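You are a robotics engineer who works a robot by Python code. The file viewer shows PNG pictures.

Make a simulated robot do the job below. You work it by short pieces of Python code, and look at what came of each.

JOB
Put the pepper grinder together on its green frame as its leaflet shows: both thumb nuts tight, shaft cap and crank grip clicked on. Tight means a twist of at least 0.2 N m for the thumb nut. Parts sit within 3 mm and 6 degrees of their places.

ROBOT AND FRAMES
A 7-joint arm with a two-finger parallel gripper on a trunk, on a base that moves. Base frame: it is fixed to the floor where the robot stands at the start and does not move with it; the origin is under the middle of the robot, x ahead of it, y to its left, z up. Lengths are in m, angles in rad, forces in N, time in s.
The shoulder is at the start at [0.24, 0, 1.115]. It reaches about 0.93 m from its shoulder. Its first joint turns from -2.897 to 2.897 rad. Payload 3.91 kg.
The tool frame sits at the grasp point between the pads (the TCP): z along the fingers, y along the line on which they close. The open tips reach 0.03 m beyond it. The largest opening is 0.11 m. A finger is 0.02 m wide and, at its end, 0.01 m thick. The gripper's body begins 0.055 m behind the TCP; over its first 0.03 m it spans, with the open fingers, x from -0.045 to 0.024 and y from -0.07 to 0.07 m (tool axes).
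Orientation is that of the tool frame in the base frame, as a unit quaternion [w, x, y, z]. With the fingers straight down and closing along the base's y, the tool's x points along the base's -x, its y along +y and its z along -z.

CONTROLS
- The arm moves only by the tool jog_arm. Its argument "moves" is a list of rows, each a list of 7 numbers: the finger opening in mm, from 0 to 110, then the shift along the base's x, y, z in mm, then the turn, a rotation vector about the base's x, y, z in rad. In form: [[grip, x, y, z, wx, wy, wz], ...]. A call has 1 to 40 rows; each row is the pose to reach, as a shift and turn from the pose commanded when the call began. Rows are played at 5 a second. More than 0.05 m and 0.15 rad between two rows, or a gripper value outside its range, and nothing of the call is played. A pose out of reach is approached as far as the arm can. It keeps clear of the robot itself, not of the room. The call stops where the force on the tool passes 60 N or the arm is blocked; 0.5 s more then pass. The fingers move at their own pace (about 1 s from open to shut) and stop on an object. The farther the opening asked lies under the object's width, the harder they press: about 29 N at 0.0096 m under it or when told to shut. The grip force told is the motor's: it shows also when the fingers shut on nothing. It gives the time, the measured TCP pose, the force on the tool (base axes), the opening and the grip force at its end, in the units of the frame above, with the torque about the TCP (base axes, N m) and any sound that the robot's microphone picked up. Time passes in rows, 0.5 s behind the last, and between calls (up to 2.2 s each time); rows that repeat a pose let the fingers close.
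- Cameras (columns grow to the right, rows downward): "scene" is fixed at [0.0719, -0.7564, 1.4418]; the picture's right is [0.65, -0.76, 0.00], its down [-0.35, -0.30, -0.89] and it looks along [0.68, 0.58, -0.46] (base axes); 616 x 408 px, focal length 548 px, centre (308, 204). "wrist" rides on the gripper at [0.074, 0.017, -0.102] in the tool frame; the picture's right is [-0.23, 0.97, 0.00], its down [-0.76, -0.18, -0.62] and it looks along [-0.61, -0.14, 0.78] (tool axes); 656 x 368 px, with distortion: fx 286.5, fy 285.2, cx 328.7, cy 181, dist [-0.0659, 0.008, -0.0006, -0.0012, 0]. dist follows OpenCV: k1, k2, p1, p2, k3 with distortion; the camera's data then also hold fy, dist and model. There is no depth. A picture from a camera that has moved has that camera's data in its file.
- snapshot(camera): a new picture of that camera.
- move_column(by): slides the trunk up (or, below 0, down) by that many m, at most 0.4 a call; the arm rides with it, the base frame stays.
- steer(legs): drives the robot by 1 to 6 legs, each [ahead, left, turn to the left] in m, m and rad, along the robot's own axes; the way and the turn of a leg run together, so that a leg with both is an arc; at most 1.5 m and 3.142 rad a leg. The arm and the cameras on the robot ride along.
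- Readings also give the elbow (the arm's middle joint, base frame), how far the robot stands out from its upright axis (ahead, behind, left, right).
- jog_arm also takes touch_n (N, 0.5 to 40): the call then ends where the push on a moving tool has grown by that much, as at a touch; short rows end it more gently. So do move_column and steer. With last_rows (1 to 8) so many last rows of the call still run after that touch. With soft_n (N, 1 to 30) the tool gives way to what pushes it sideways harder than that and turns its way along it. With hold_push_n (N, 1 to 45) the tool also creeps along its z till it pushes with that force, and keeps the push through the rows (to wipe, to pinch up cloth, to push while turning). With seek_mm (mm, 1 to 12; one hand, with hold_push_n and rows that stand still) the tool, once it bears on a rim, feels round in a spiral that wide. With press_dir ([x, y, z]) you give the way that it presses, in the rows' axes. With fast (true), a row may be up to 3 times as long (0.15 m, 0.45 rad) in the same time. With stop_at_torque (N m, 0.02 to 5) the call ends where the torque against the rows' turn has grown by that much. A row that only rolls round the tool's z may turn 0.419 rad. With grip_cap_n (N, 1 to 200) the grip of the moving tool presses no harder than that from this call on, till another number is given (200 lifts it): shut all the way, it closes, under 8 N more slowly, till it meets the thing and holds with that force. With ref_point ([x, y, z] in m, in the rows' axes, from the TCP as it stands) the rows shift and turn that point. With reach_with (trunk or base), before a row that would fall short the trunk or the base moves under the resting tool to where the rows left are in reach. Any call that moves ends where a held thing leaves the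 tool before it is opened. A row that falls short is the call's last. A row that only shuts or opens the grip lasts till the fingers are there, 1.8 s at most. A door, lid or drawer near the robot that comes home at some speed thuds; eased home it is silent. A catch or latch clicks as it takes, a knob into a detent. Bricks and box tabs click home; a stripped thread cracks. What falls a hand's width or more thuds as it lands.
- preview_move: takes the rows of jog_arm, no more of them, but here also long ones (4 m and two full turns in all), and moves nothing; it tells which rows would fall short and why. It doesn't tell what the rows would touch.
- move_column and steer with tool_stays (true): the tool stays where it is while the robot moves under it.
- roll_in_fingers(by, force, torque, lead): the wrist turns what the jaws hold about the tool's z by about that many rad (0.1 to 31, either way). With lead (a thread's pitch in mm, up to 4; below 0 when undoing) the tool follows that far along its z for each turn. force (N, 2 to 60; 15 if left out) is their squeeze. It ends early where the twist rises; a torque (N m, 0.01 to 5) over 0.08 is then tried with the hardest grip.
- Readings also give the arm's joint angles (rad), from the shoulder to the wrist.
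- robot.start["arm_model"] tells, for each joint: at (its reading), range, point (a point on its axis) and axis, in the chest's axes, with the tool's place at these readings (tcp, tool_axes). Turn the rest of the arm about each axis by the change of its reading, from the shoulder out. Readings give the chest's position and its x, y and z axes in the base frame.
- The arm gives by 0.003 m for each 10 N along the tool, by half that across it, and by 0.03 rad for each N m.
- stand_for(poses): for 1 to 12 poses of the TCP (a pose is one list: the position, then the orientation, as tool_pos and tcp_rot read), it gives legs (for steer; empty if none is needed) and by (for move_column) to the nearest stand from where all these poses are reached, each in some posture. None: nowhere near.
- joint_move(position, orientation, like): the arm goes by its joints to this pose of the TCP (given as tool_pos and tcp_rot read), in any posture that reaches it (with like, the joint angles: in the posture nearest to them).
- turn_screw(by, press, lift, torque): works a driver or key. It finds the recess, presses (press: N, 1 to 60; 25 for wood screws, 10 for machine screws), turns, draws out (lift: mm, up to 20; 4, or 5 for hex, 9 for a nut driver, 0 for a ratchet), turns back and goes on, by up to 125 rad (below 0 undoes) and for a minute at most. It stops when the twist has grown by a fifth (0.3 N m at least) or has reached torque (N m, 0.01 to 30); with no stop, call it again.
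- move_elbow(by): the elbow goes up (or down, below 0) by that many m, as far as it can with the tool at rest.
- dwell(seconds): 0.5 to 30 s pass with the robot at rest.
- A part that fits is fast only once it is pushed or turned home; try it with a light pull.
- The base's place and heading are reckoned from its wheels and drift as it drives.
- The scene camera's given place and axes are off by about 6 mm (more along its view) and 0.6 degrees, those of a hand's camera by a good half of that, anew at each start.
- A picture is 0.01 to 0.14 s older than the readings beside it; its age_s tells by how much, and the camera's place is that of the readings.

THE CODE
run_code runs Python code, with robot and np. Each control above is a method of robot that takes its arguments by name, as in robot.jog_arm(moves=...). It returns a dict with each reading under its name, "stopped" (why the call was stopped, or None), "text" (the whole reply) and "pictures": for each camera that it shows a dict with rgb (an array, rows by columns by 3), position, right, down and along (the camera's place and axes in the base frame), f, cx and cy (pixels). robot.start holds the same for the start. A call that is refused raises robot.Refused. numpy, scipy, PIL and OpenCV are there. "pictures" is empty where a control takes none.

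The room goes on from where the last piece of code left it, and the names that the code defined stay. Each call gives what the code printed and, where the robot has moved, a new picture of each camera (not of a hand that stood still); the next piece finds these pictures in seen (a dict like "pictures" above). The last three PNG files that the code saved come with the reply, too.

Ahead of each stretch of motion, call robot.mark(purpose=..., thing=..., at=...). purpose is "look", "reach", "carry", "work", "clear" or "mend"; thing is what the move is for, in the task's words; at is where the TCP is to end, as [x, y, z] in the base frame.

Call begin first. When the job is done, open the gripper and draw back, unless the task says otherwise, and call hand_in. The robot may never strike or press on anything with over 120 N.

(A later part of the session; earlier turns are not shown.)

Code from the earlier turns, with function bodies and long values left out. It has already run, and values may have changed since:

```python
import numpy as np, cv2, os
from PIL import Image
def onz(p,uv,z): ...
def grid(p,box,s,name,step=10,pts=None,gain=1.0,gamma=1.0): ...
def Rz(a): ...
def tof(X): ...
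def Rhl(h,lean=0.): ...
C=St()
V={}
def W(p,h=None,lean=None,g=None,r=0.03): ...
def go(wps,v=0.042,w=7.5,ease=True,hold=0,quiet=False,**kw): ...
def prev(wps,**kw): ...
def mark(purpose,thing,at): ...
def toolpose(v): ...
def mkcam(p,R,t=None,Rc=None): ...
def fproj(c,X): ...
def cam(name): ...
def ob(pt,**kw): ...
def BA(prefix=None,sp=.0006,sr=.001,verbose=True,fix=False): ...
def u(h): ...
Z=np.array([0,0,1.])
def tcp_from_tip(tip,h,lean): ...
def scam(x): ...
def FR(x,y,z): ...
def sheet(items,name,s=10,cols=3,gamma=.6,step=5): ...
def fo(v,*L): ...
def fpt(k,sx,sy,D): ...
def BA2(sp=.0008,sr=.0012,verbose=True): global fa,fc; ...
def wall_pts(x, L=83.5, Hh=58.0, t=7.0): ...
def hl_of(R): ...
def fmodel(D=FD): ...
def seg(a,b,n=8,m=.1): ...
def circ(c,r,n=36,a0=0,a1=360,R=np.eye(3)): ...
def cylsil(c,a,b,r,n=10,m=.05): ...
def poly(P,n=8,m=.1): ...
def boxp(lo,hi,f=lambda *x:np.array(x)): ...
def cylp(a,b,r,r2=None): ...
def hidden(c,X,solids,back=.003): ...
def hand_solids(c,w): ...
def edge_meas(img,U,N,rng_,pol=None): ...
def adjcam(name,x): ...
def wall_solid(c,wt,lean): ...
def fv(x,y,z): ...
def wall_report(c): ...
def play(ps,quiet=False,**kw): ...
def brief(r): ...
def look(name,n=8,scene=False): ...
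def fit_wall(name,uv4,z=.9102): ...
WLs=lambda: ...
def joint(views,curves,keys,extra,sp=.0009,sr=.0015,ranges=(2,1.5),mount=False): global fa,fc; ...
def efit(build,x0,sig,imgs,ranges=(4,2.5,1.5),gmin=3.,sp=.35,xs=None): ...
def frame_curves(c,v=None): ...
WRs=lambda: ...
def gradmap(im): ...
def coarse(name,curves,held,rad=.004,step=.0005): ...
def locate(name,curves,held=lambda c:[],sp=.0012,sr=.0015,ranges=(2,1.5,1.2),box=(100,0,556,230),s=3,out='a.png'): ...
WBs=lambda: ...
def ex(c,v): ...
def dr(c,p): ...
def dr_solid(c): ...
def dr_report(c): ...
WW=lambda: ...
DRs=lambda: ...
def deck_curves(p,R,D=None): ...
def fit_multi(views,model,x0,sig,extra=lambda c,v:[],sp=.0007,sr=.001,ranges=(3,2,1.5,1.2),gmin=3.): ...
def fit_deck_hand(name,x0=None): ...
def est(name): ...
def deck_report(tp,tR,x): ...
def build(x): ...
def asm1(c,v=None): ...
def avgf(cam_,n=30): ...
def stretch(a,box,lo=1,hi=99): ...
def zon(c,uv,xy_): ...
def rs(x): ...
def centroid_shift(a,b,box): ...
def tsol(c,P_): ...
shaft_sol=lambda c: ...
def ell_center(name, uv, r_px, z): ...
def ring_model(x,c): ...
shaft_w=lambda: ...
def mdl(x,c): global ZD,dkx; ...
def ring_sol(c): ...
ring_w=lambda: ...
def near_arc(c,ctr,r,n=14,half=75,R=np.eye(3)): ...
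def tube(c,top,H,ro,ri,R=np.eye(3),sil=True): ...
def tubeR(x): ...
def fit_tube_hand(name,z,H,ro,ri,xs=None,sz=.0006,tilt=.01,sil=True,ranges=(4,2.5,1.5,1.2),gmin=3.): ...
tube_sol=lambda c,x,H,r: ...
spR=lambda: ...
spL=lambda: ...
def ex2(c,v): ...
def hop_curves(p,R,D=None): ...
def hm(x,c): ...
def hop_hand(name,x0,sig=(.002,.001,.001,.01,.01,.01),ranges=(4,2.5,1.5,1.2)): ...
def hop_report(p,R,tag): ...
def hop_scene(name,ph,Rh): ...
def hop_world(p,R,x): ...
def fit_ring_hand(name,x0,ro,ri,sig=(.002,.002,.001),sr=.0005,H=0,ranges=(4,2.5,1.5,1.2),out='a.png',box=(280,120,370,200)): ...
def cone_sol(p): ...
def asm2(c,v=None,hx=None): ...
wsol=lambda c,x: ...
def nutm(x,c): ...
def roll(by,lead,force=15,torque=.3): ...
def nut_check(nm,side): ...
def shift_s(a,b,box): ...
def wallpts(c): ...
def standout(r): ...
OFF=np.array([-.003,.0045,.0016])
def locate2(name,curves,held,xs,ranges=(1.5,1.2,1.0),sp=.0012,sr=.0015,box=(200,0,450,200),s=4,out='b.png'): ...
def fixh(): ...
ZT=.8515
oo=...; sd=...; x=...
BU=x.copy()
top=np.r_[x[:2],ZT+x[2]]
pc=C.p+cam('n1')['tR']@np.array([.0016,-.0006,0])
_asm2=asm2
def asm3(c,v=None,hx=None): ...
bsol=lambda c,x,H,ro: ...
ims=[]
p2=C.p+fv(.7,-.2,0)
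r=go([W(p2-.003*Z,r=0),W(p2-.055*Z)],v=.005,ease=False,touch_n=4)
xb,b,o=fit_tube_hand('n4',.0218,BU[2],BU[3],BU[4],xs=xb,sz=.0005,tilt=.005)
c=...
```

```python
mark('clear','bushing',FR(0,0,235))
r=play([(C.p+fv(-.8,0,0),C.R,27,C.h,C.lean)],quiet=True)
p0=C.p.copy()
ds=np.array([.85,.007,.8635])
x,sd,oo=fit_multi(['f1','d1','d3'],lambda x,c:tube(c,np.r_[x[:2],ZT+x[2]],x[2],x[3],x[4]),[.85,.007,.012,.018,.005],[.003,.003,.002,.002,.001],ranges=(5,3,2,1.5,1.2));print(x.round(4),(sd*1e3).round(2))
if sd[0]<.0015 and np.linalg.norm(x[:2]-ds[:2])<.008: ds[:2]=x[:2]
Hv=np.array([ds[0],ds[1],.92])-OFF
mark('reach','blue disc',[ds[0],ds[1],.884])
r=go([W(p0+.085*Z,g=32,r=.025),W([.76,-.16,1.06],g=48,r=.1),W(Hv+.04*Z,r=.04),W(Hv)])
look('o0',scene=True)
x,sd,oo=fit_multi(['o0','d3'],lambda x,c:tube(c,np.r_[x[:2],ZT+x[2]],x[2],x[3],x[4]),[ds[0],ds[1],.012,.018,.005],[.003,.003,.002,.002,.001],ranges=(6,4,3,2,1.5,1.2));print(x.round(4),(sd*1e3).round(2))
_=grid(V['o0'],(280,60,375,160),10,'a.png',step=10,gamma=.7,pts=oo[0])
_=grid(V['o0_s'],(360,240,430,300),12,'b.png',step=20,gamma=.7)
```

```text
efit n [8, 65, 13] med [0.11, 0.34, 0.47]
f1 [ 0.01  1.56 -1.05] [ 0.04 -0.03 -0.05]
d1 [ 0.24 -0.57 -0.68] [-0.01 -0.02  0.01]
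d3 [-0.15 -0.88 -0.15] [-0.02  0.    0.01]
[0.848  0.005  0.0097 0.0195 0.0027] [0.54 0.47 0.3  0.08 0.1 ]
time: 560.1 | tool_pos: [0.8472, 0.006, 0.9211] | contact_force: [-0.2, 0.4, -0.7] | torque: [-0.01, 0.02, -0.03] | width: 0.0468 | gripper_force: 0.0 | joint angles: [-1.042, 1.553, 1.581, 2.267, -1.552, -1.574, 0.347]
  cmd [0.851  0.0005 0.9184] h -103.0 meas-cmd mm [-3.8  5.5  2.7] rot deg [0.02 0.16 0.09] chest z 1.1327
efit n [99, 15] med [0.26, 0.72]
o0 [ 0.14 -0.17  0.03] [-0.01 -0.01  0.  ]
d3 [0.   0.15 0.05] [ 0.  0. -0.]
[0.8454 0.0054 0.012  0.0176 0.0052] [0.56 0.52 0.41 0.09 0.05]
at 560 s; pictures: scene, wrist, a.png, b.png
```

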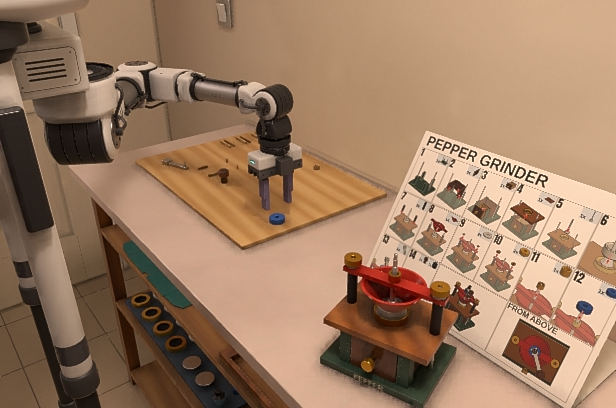

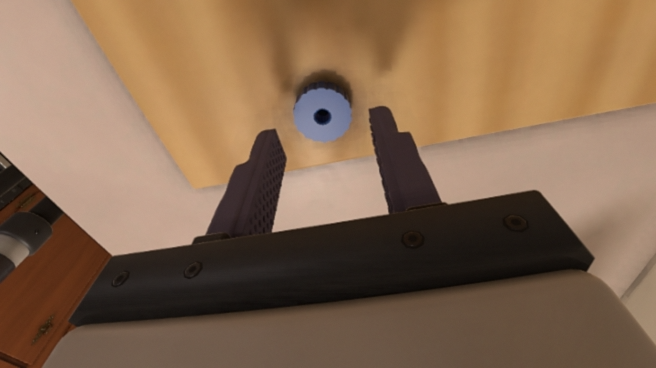

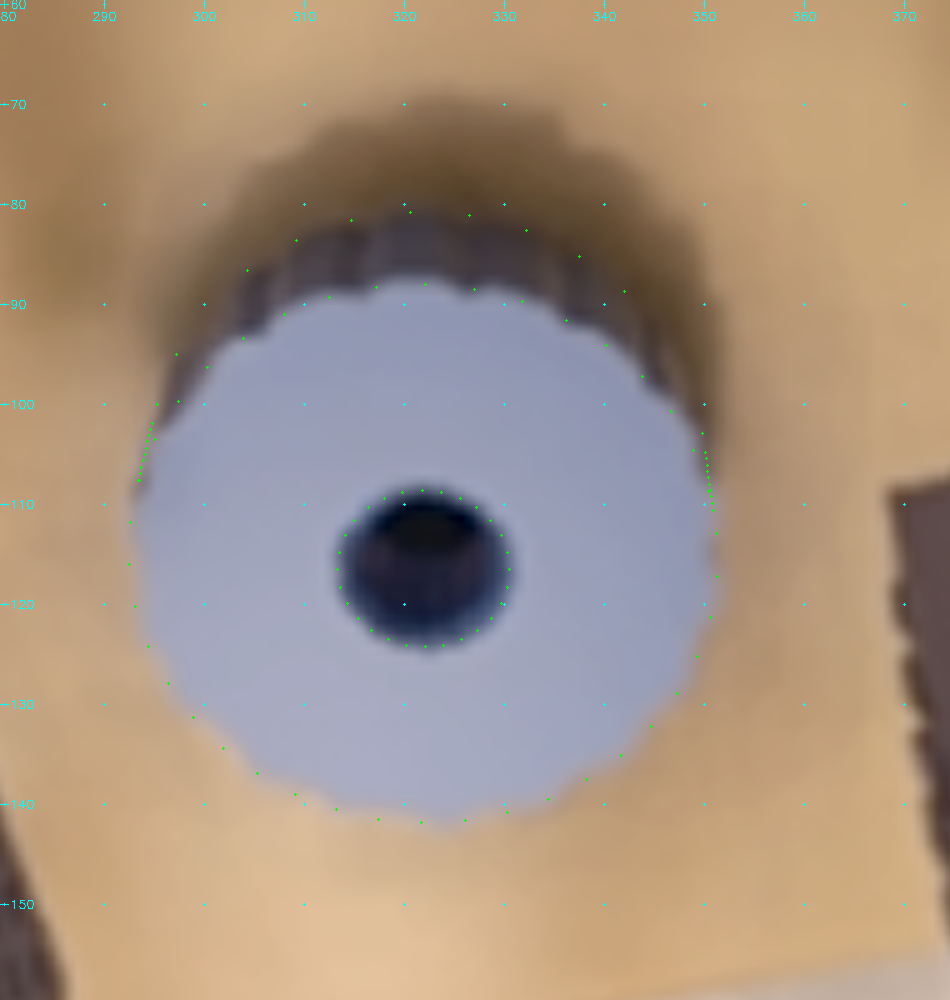

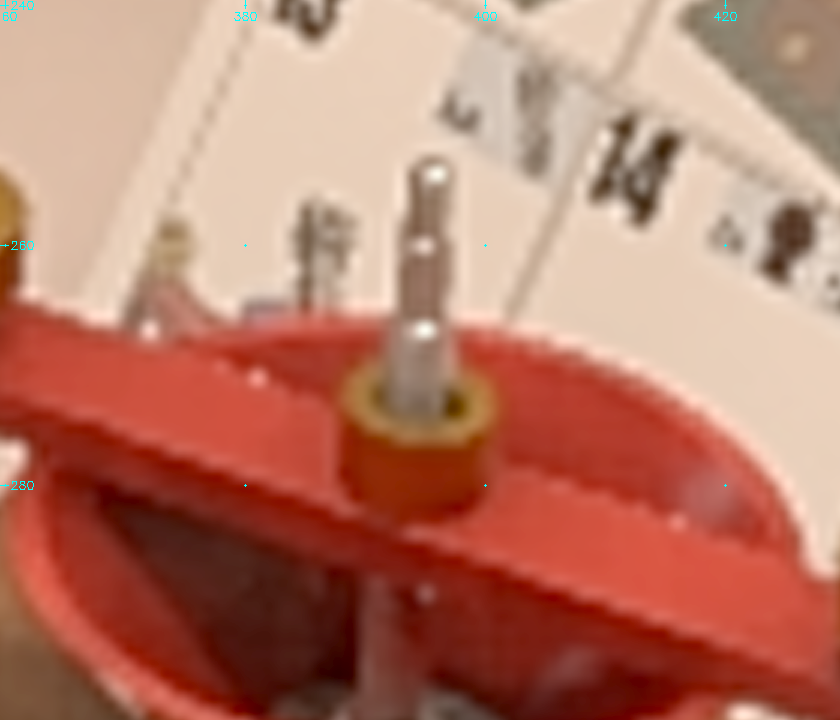

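```python
DS=x.copy();c=cam('o0')
G=np.r_[x[:2],ZT+.003+.0302];Gc=C.p+(G-c['tp'])
r=go(W(Gc,g=45),v=.02,quiet=True)
look('o1')
xd_,b,o=fit_tube_hand('o1',.0332-DS[2],DS[2],DS[3],DS[4],sz=.001,tilt=.002)
assert np.linalg.norm(xd_[:2])<.0035
pc=C.p+cam('o1')['tR']@np.r_[xd_[:2]*.75,0]
r=play([(pc,C.R,44,C.h,C.lean),(pc,C.R,0,C.h,C.lean),(pc,C.R,0,C.h,C.lean)])
look('o2')
xd_,b,o=fit_tube_hand('o2',xd_[2],DS[2],DS[3],DS[4],sz=.0005,tilt=.005)
def asm4(c,v=None,hx=None):
    cur,sol=asm3(c,v,hx);return cur,sol+[cylp(FR(.5,.6,135),FR(.5,.6,147.5),.0098)]
if .03<r['width']<.038:
    mark('carry','blue disc',FR(0,0,180.5))
    p0=C.p.copy();Rt=Rhl(-103)
    Tg=FR(0.2,.6,187)-Rt@b-OFF
    r=go([W(p0+.1*Z,r=.05),W([.76,-.17,1.10],r=.12),W(Tg+.03*Z,r=.025),W(Tg)])
    look('o3',scene=True)
    xd_,b,o=fit_tube_hand('o3',xd_[2],DS[2],DS[3],DS[4],xs=xd_,sz=.0005,tilt=.005)
    _=grid(V['o3'],(275,90,375,180),10,'a.png',step=10,gamma=.7,pts=o)
    c=locate2('o3',asm4,lambda c:bsol(c,xd_,DS[2],DS[3]),est('o3')[0]-toolpose(V['o3'])[0],ranges=(2,1.5,1.2))
    print('bottom',tof(c['tp']+c['tR']@b))
```

```text
efit n [98] med [0.27]
o1 top [ 1.34 -0.38 22.3 ] bottom [ 1.35 -0.37 34.25] tilt [-0.01  0.02] sd [0.12 0.05 0.23]
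time: 562.9 | tool_pos: [0.8458, 0.0046, 0.8887] | contact_force: [1.1, -0.3, -0.1] | mean force: [0.4, 0.3, 0.46] | torque: [-0.02, 0.01, -0.02] | width: 0.0345 | gripper_force: 29.2 | joint angles: [-1.038, 1.508, 1.663, 2.267, -1.466, -1.541, 0.339]
  cmd [0.8481 0.0004 0.8831] h -103.0 meas-cmd mm [-2.3  4.2  5.6] rot deg [0.18 0.14 0.09] chest z 1.1327
efit n [81] med [0.19]
o2 top [ 0.65  0.16 22.23] bottom [ 0.67  0.16 34.18] tilt [0.02 0.1 ] sd [0.14 0.06 0.25]
time: 566.7 | tool_pos: [0.6452, -0.4215, 1.0748] | contact_force: [-0.7, 0.4, 0.6] | torque: [-0.03, -0.04, -0.02] | width: 0.0345 | gripper_force: 28.7 | joint angles: [0.319, 1.887, 1.534, 1.47, -1.885, -1.637, -0.232]
  cmd [ 0.6473 -0.4274  1.0728] h -103.0 meas-cmd mm [-2.1  5.9  2. ] rot deg [0.02 0.16 0.09] chest z 1.1331
efit n [83] med [0.3]
o3 top [ 0.38  0.15 22.58] bottom [ 0.43  0.15 34.53] tilt [0.01 0.26] sd [0.13 0.06 0.25]
efit n [157] med [0.14]
o3 adj mm [0.49 0.59 1.43] deg [ 0.02  0.04 -0.03] tcp in frame [ -0.03   1.58 221.81] act-cmd [-3.   6.1  2.2]
bottom [  0.2161   1.9875 187.2789]
at 567 s; pictures: scene, wrist, a.png, b.png
```

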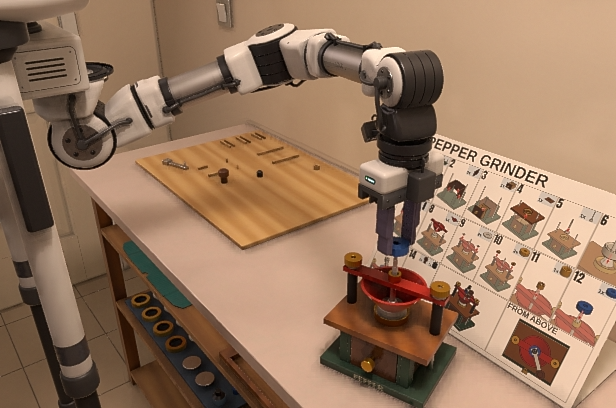

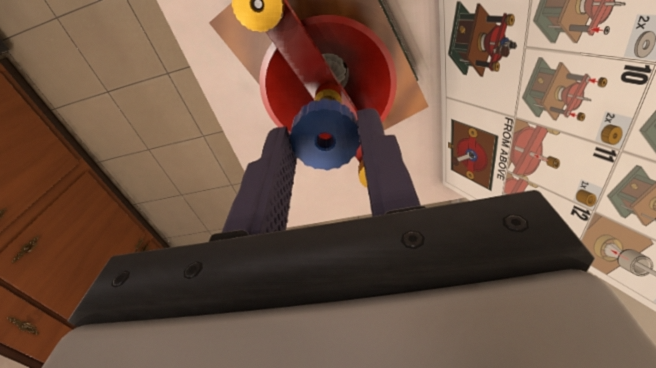

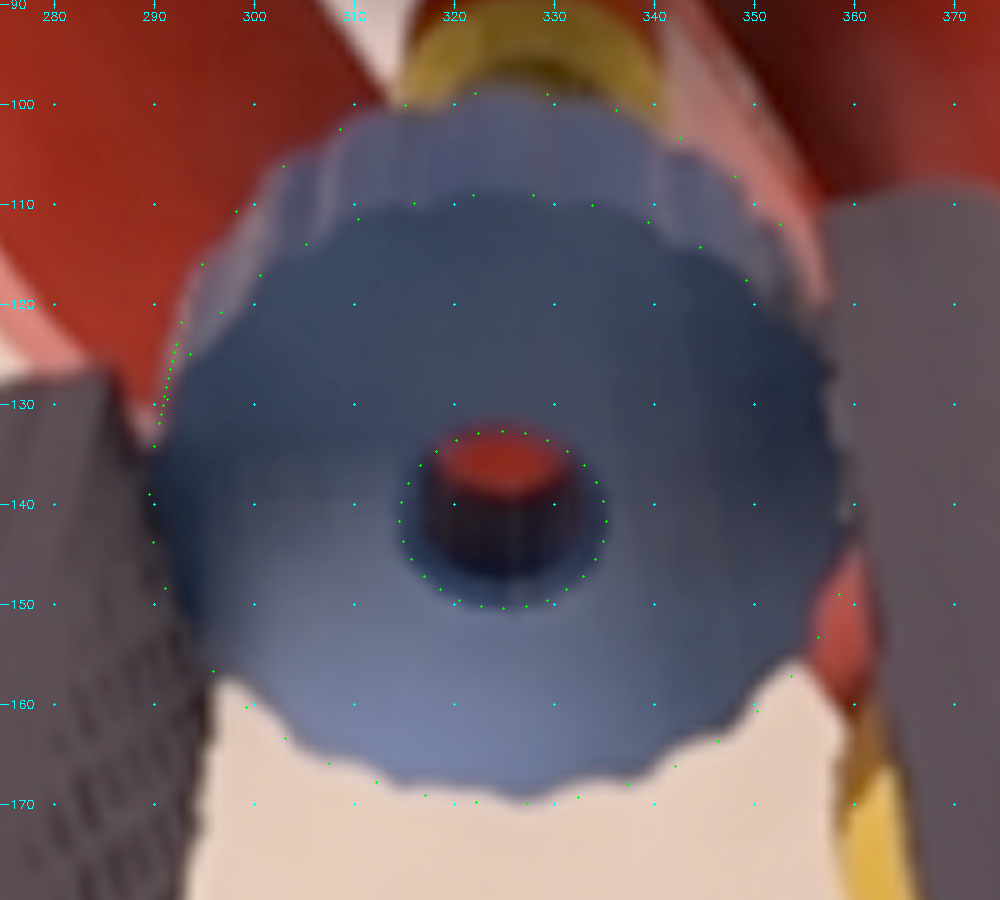

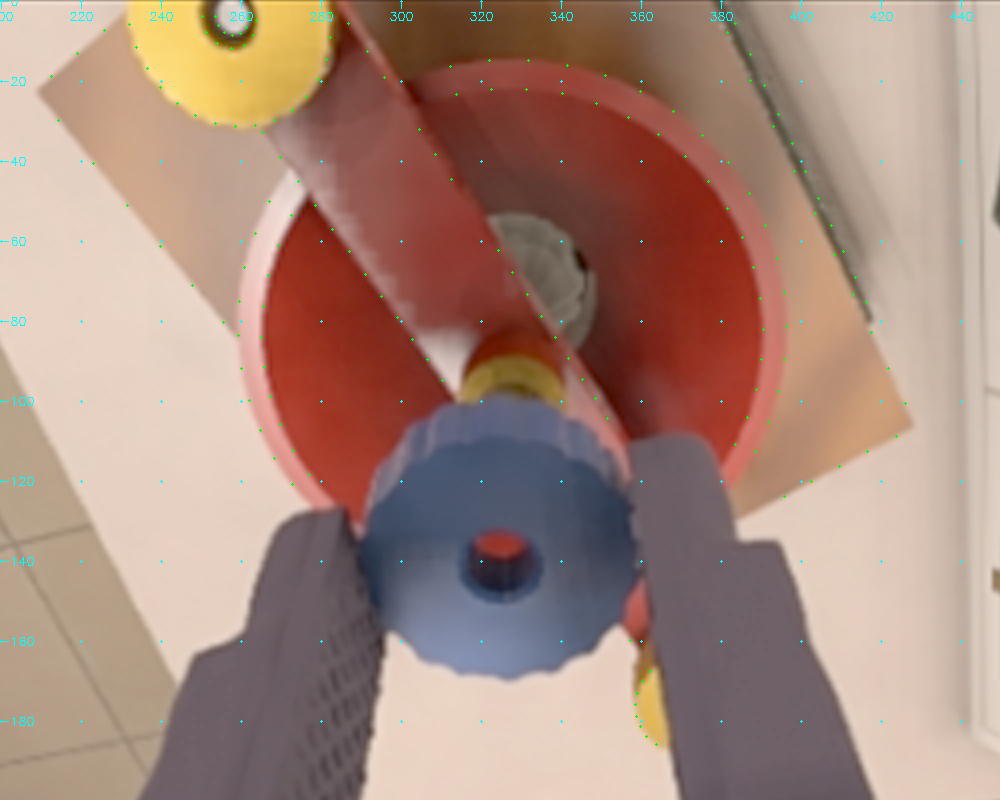

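```python
p2=C.p+fv(-.2,-1.3,0)
r=go([W(p2-.003*Z,r=0),W(p2-.043*Z)],v=.005,ease=False,touch_n=4)
look('o4',scene=True)
xd_,b,o=fit_tube_hand('o4',xd_[2],DS[2],DS[3],DS[4],xs=xd_,sz=.0005,tilt=.005)
c=locate2('o4',asm4,lambda c:bsol(c,xd_,DS[2],DS[3]),est('o4')[0]-toolpose(V['o4'])[0],ranges=(2,1.5,1.2),box=(200,0,450,230))
print('bottom',tof(c['tp']+c['tR']@b))
_=grid(V['o4'],(295,120,355,195),13,'a.png',step=10,gamma=.6)
```

```text
time: 569.3 | tool_pos: [0.6455, -0.425, 1.0364] | contact_force: [-0.6, -0.3, 0.2] | torque: [0.03, 0.0, 0.01] | width: 0.0345 | gripper_force: 28.9 | joint angles: [0.318, 1.843, 1.578, 1.497, -1.845, -1.585, -0.244] | stopped in row 9: the force on the tool changed by as much as was asked; the commanded pose now lies on the row's line, as far along as the tool got
  cmd [ 0.6473 -0.4288  1.0344] h -103.0 meas-cmd mm [-1.8  3.8  2. ] rot deg [0.18 0.14 0.09] chest z 1.1313
efit n [75] med [0.39]
o4 top [ 0.51  0.13 22.58] bottom [ 0.53  0.12 34.53] tilt [0.03 0.1 ] sd [0.14 0.07 0.26]
efit n [157] med [0.16]
o4 adj mm [ 0.87 -0.1  -1.39] deg [0.01 0.02 0.02] tcp in frame [  0.03  -0.67 183.23] act-cmd [-2.7  5.2  2. ]
bottom [  0.2498  -0.1571 148.6973]
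at 569 s; pictures: scene, wrist, b.png, a.png
```

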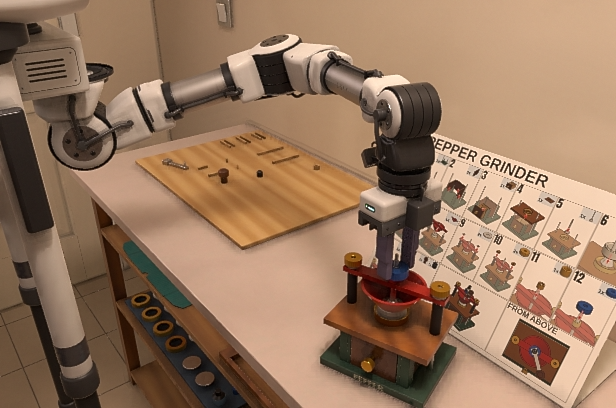

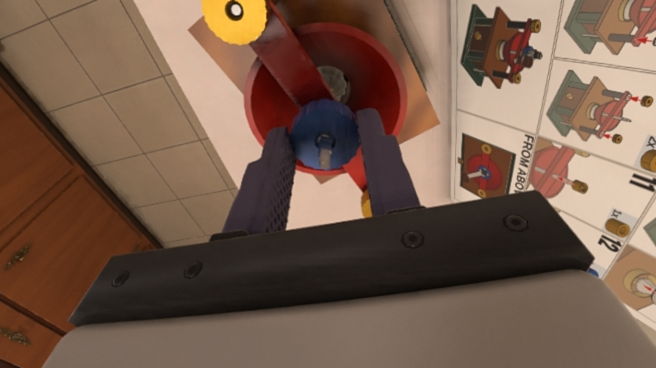

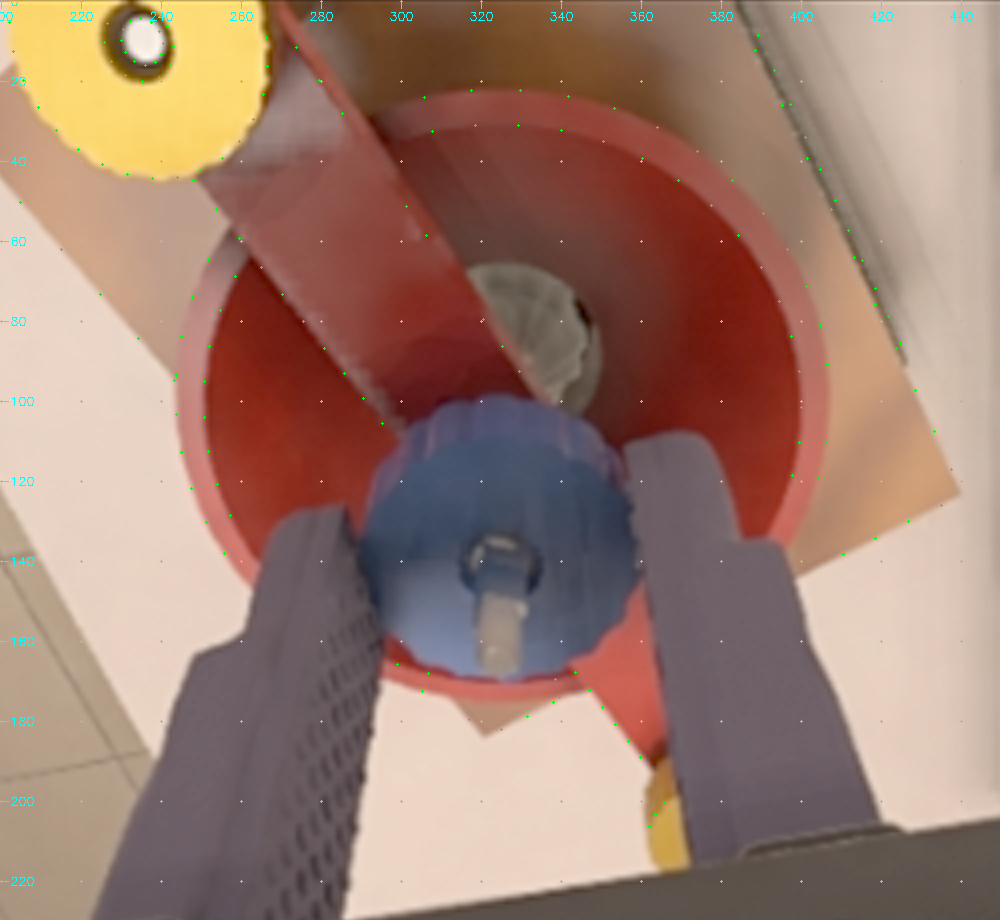

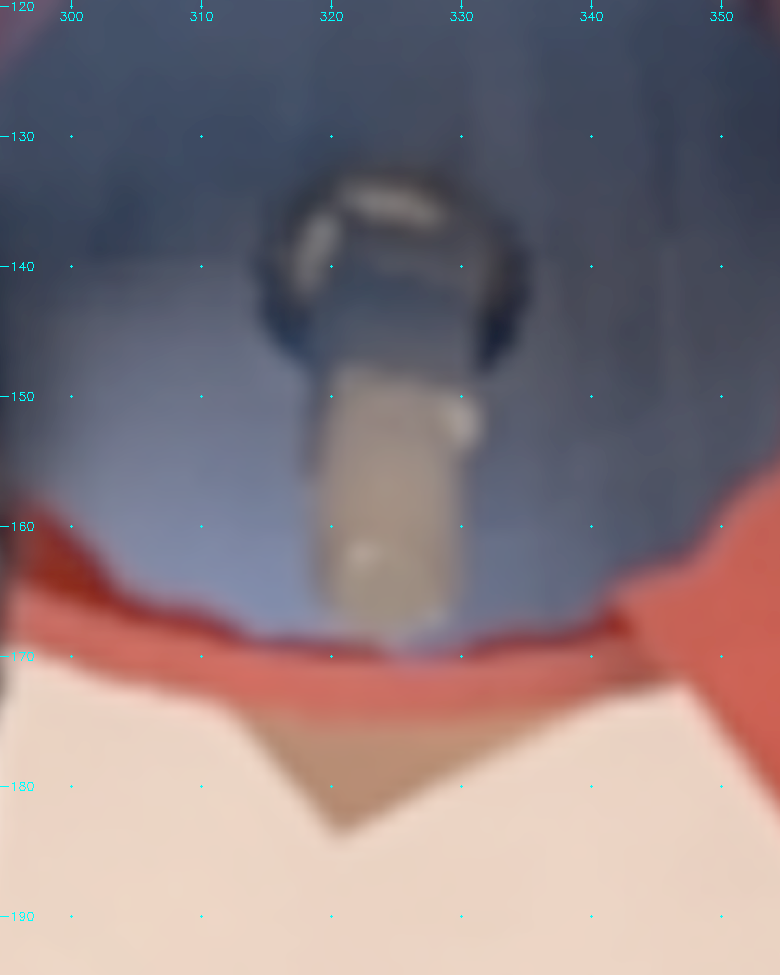

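```python
hub=np.array([.894,.474,.862]);pin=np.array([.902,.404,.872])
ims=[]
for nm in ['g0','n0','n1','g1','c1','h7','h1','i0']:
    c=cam(nm);print(nm,fproj(c,np.array([hub,pin])).round(1).tolist())
a=grid(V['g0'],(105,90,225,225),8,'a.png',step=10,gamma=.8)
a=grid(V['n0'],(155,170,245,245),12,'b.png',step=10,gamma=.8)
def sq_curves(x,c,z0=158.5,z1=170.5):
    R=Rz(np.radians(x[2]));o=FR(x[0],x[1],0);h=x[3]/2
    P=lambda i,z:o+R@np.array([[h,h],[-h,h],[-h,-h],[h,-h]][i%4]+[0])*1e-3+z*1e-3*Z
    return [seg(P(i,z),P(i+1,z),5,.0) for i in range(4) for z in(z0,z1)]+[seg(P(i,z0),P(i,z1),5,.1) for i in range(4)]
ims=[]
for nm,xy_ in [('o4',(.25,0)),('n4',(1.2,.7)),('m7',(.5,.6)),('i4',(0,.5))]:
    c=cam(nm);U=fproj(c,FR(*xy_,166)[None])[0]
    P=fproj(c,np.vstack([k[0] for k in sq_curves([*xy_,47.1,5.8],c)]))
    bx=(int(U[0])-15,int(U[1])-20,int(U[0])+15,int(U[1])+20)
    ims.append(np.vstack([grid(V[nm],bx,11,None,step=0,gamma=.6),grid(V[nm],bx,11,None,step=0,gamma=.6,pts=P)]))
Image.fromarray(np.hstack(ims)).save('c.png')
```

```text
g0 [[130.2, 124.9], [181.4, 208.7]]
n0 [[182.8, 206.1], [242.0, 262.9]]
n1 [[162.3, 239.2], [231.2, 298.6]]
g1 [[71.5, 138.1], [132.6, 237.7]]
c1 [[62.6, 189.6], [110.3, 250.7]]
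h7 [[69.9, 2.9], [155.2, 100.0]]
h1 [[-9.2, -120.2], [100.0, 9.6]]
i0 [[-62.2, 113.6], [22.2, 165.7]]
at 569 s; pictures: a.png, b.png, c.png
```

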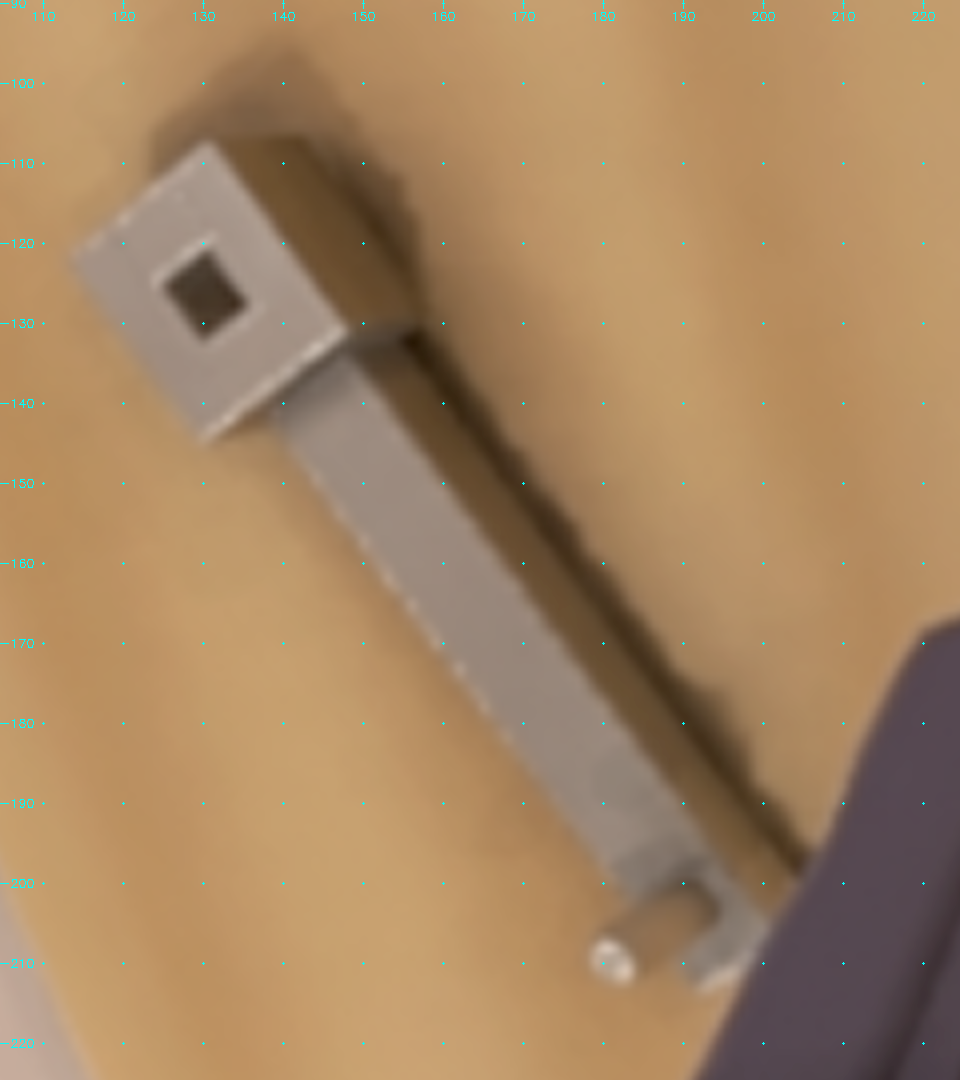

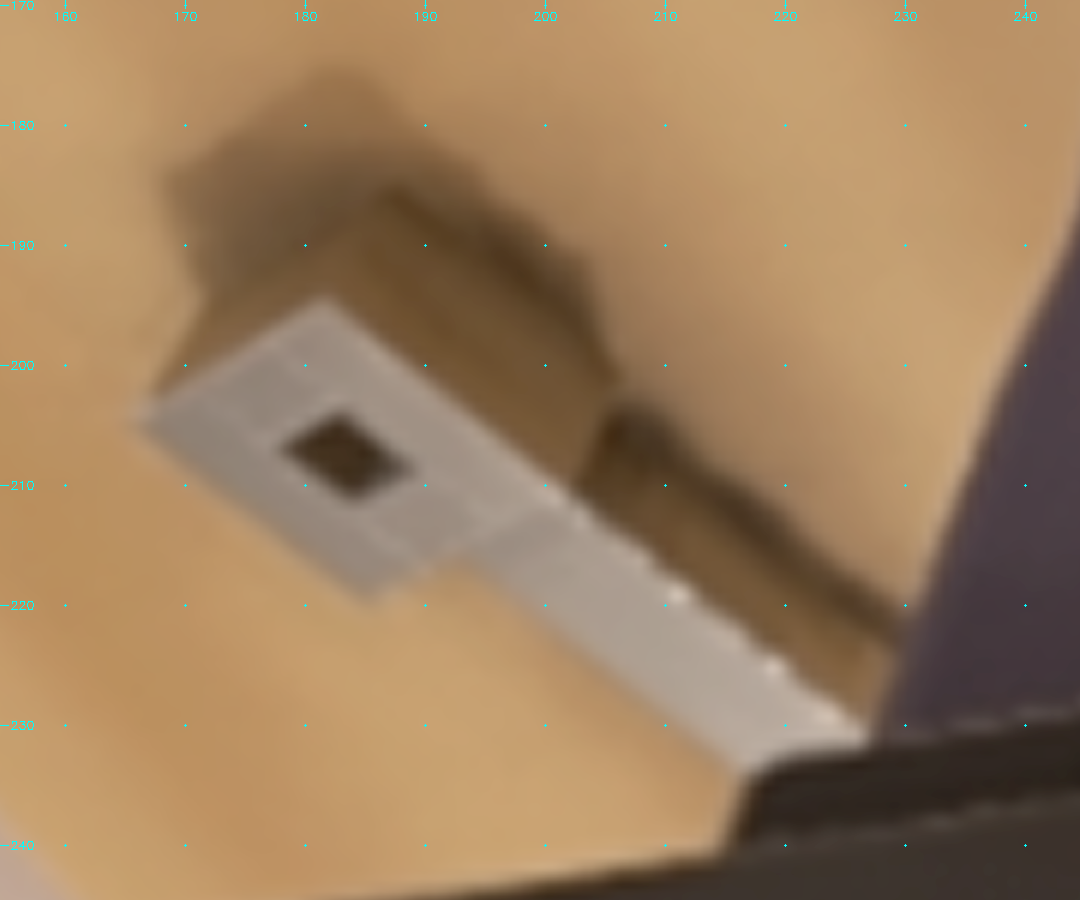

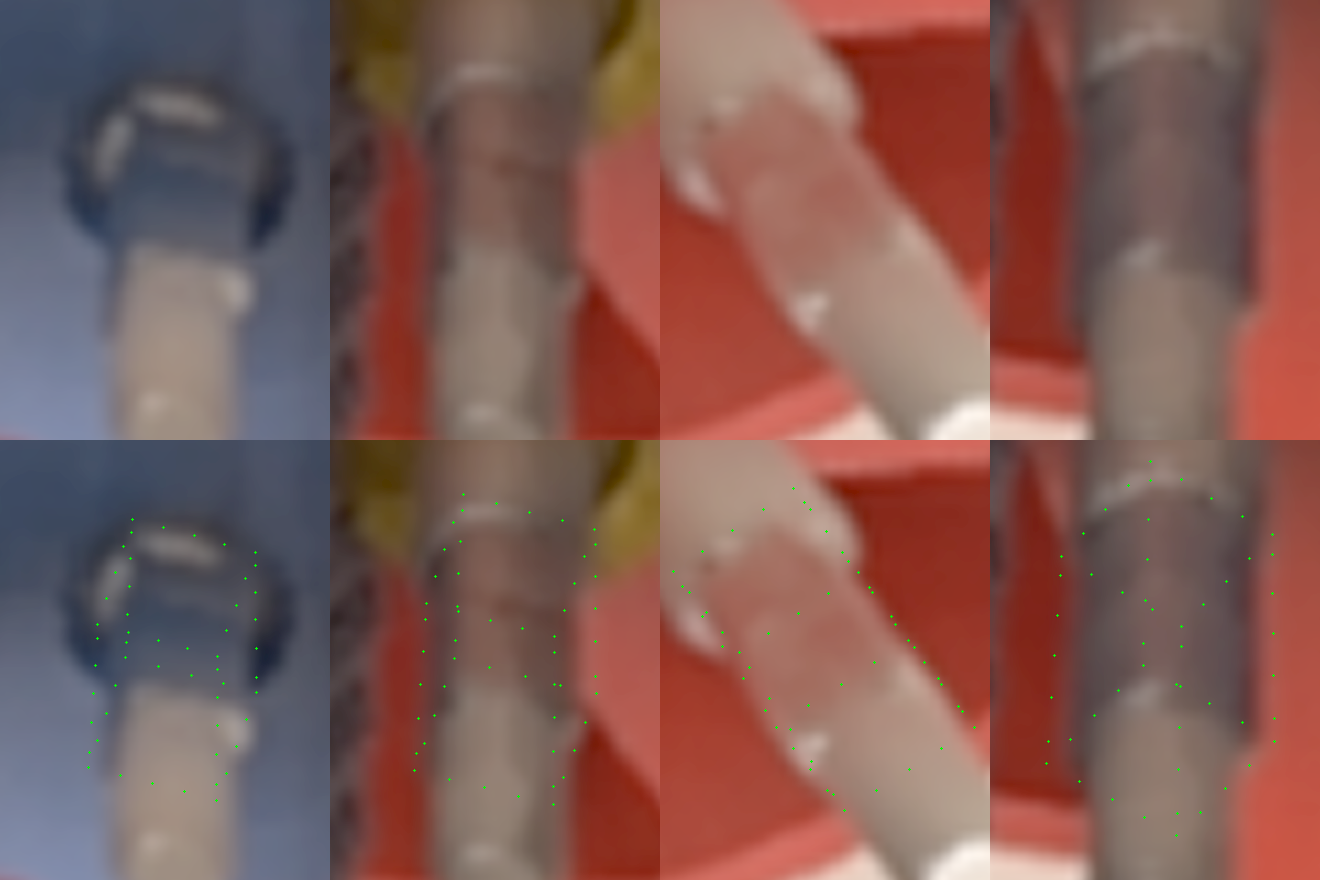

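```python
CK=dict(a=11.,b=9.,H=12.,s=3.2,w=5.,t=8.,L=70.,Le=75.,zp=22.)
def ck_curves(p,R,c,D):
    # origin: hub bottom centre, x along the arm, z up
    f=lambda x,y,z:p+R@np.array([x,y,z])*1e-3
    a,b,H,s,w,t=[D[k] for k in('a','b','H','s','w','t')]
    cc=R.T@(c['position']-p)*1e3
    def rect(a,b,z,n):
        Q=[(a,b),(-a,b),(-a,-b),(a,-b)];return [seg(f(*Q[i],z),f(*Q[(i+1)%4],z),n,.15) for i in range(4)]
    cur=rect(a,b,H,10)+rect(s,s,H,4)
    cur+=[seg(f(a+3,sg*w,t),f(D['Le'],sg*w,t),24,.03) for sg in(1,-1)]
    cur+=[seg(f(-a,-b,0),f(-a,b,0),10,.15),seg(f(-a,b,0),f(a,b,0),10,.15),seg(f(-a,-b,0),f(a,-b,0),10,.15)]
    cur+=[circ(f(D['L'],0,D['zp']),.002,12,R=R),seg(f(D['Le'],-w,t),f(D['Le'],w,t),5,.15)]
    sol=[boxp((-a+.3,-b+.3,.3),(a-.3,b-.3,H-.3),f),cylp(f(D['L'],0,t),f(D['L'],0,D['zp']-.5),.0028)]
    return cur,sol
keys=['a','b','H','s','w','t','L','Le','zp']
def ckm(x,c): return ck_curves(np.r_[x[:2],ZT],Rz(x[2]),c,dict(zip(keys,x[3:])))
c=cam('g0');A_=onz(c,[130.2,126.3],ZT+.012);B_=onz(c,[181.2,209.6],ZT+.022);print(A_,B_,np.linalg.norm((B_-A_)[:2]),np.degrees(np.arctan2(*(B_-A_)[1::-1])))
for uv in[(130.8,107),(113.3,122),(130,145),(148.3,131)]:print(((onz(c,uv,ZT+.012)-A_)*1e3).round(1))
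xk=np.r_[A_[:2],np.arctan2(*(B_-A_)[1::-1]),[CK[k] for k in keys]];xk[9]=np.linalg.norm((B_-A_)[:2])*1e3;xk[10]=xk[9]+5
xk,sd,oo=fit_multi(['g0','n0','n1','g1'],ckm,xk,[.002,.002,.03,1.5,1.5,1.5,.5,1,1.5,2,2,2],ranges=(3,2,1.5,1.2));print(xk.round(4),sd.round(4),np.degrees(xk[2]))
a=grid(V['g0'],(105,90,225,225),8,'a.png',step=10,gamma=.8,pts=oo[0])
a=grid(V['n0'],(155,170,245,245),12,'b.png',step=10,gamma=.8,pts=oo[1])
```

```text
[0.8946 0.4728 0.8635] [0.9026 0.4037 0.8735] 0.0696379986574402 -83.34766443920918
[ 8.7 11.   0. ]
[-10.6   8.5   0. ]
[ -8.5 -11.1   0. ]
[11.1 -9.   0. ]
efit n [118, 74, 29, 128] med [0.07, 0.09, 0.16, 0.09]
g0 [ 0.23  0.54 -0.24] [ 0.01 -0.    0.  ]
n0 [-0.37  0.92 -0.22] [ 0.01 -0.01 -0.01]
n1 [ 0.77 -0.68 -0.68] [ 0.   -0.01  0.01]
g1 [-0.55 -0.88  0.73] [-0.01  0.01  0.  ]
[ 0.8939  0.4737 -1.4551 10.156  10.068  11.2129  3.0555  5.9113  7.1334 69.7951 76.618  21.2204] [0.0005 0.0004 0.0022 0.0411 0.0518 0.1273 0.0398 0.0412 0.1587 0.1845 0.234  0.2104] -83.37016649889951
at 569 s; pictures: a.png, b.png
```

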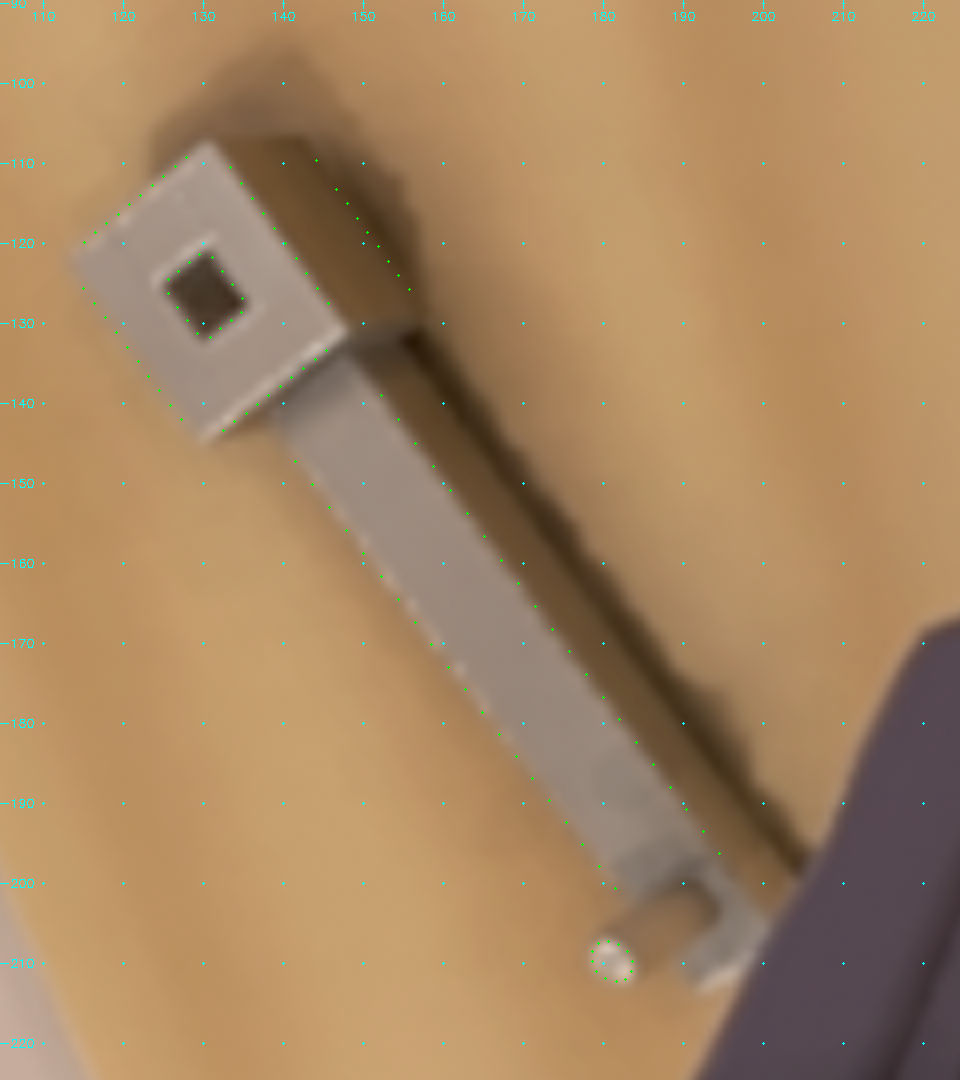

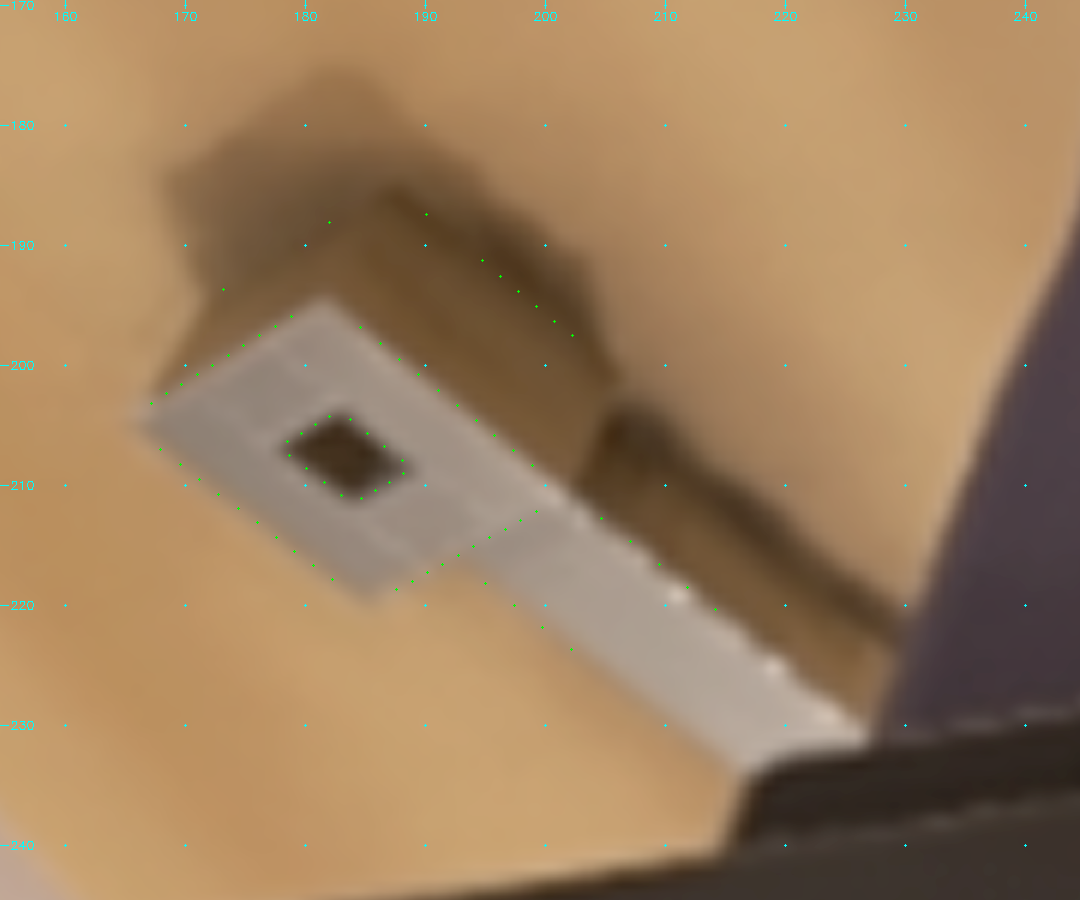

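```python
CK=dict(zip(keys,xk[3:]));hK=np.degrees(xk[2])
mark('clear','blue disc',FR(0,0,240))
r=play([(C.p,C.R,44,C.h,C.lean)],quiet=True)
p0=C.p.copy();OFF=np.array([-.0027,.0048,.0022])
Hv=np.array([xk[0],xk[1],.92])-OFF
mark('reach','crank',[xk[0],xk[1],.884])
wps=[W(p0+.075*Z,r=.025),W([.75,-.05,1.07],-95,g=34,r=.15),W(Hv+.05*Z+np.array([0,-.015,0]),hK,g=31,r=.05),W(Hv,hK)]
prev(wps)
r=go(wps)
look('p0',scene=True)
xk,sd,oo=fit_multi(['p0','g0','n0','g1'],ckm,xk,[.002,.002,.03,.5,.5,1,.3,.5,1,1,1,1],ranges=(4,3,2,1.5,1.2));print(xk.round(4),sd.round(4),np.degrees(xk[2]))
CK=dict(zip(keys,xk[3:]))
a=grid(V['p0'],(280,80,390,220),7,'a.png',step=10,gamma=.8,pts=oo[0])
_=grid(V['p0_s'],(360,240,430,300),12,'b.png',step=20,gamma=.7)
c=cam('p0');print(c['tR'].T@(np.r_[xk[:2],ZT]-c['tp']),hl_of(c['tR']))
```

```text
27 rows: every row is in reach
time: 575.8 | tool_pos: [0.8932, 0.4736, 0.9208] | contact_force: [0.2, 0.2, -0.3] | torque: [0.01, 0.02, 0.03] | width: 0.0314 | gripper_force: 0.0 | joint angles: [-1.794, 1.492, 1.513, 1.691, -1.501, -1.641, 1.339]
  cmd [0.8966 0.4689 0.9178] h -83.37 meas-cmd mm [-3.4  4.7  3. ] rot deg [-0.01  0.16  0.26] chest z 1.131
efit n [128, 118, 76, 128] med [0.15, 0.06, 0.13, 0.1]
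p0 [0.62 0.07 0.34] [ 0.01 -0.01  0.01]
g0 [ 0.2   0.34 -0.42] [ 0.01 -0.01  0.  ]
n0 [-0.32  0.72 -0.35] [ 0.01 -0.01 -0.01]
g1 [-0.51 -1.1   0.63] [-0.02 -0.    0.  ]
[ 0.8939  0.4734 -1.4553 10.1479 10.0085 11.0562  3.1062  5.8576  6.975  69.8046 76.672  21.0984] [0.0004 0.0004 0.0013 0.0368 0.0407 0.1478 0.0347 0.0298 0.1591 0.1601 0.2108 0.1824] -83.38082594048532
[-0.      0.0008  0.0698] (np.float64(-83.20400124308189), np.float64(-0.10248605624093524), np.float64(-0.33328535996483255))
at 576 s; pictures: scene, wrist, a.png, b.png
```

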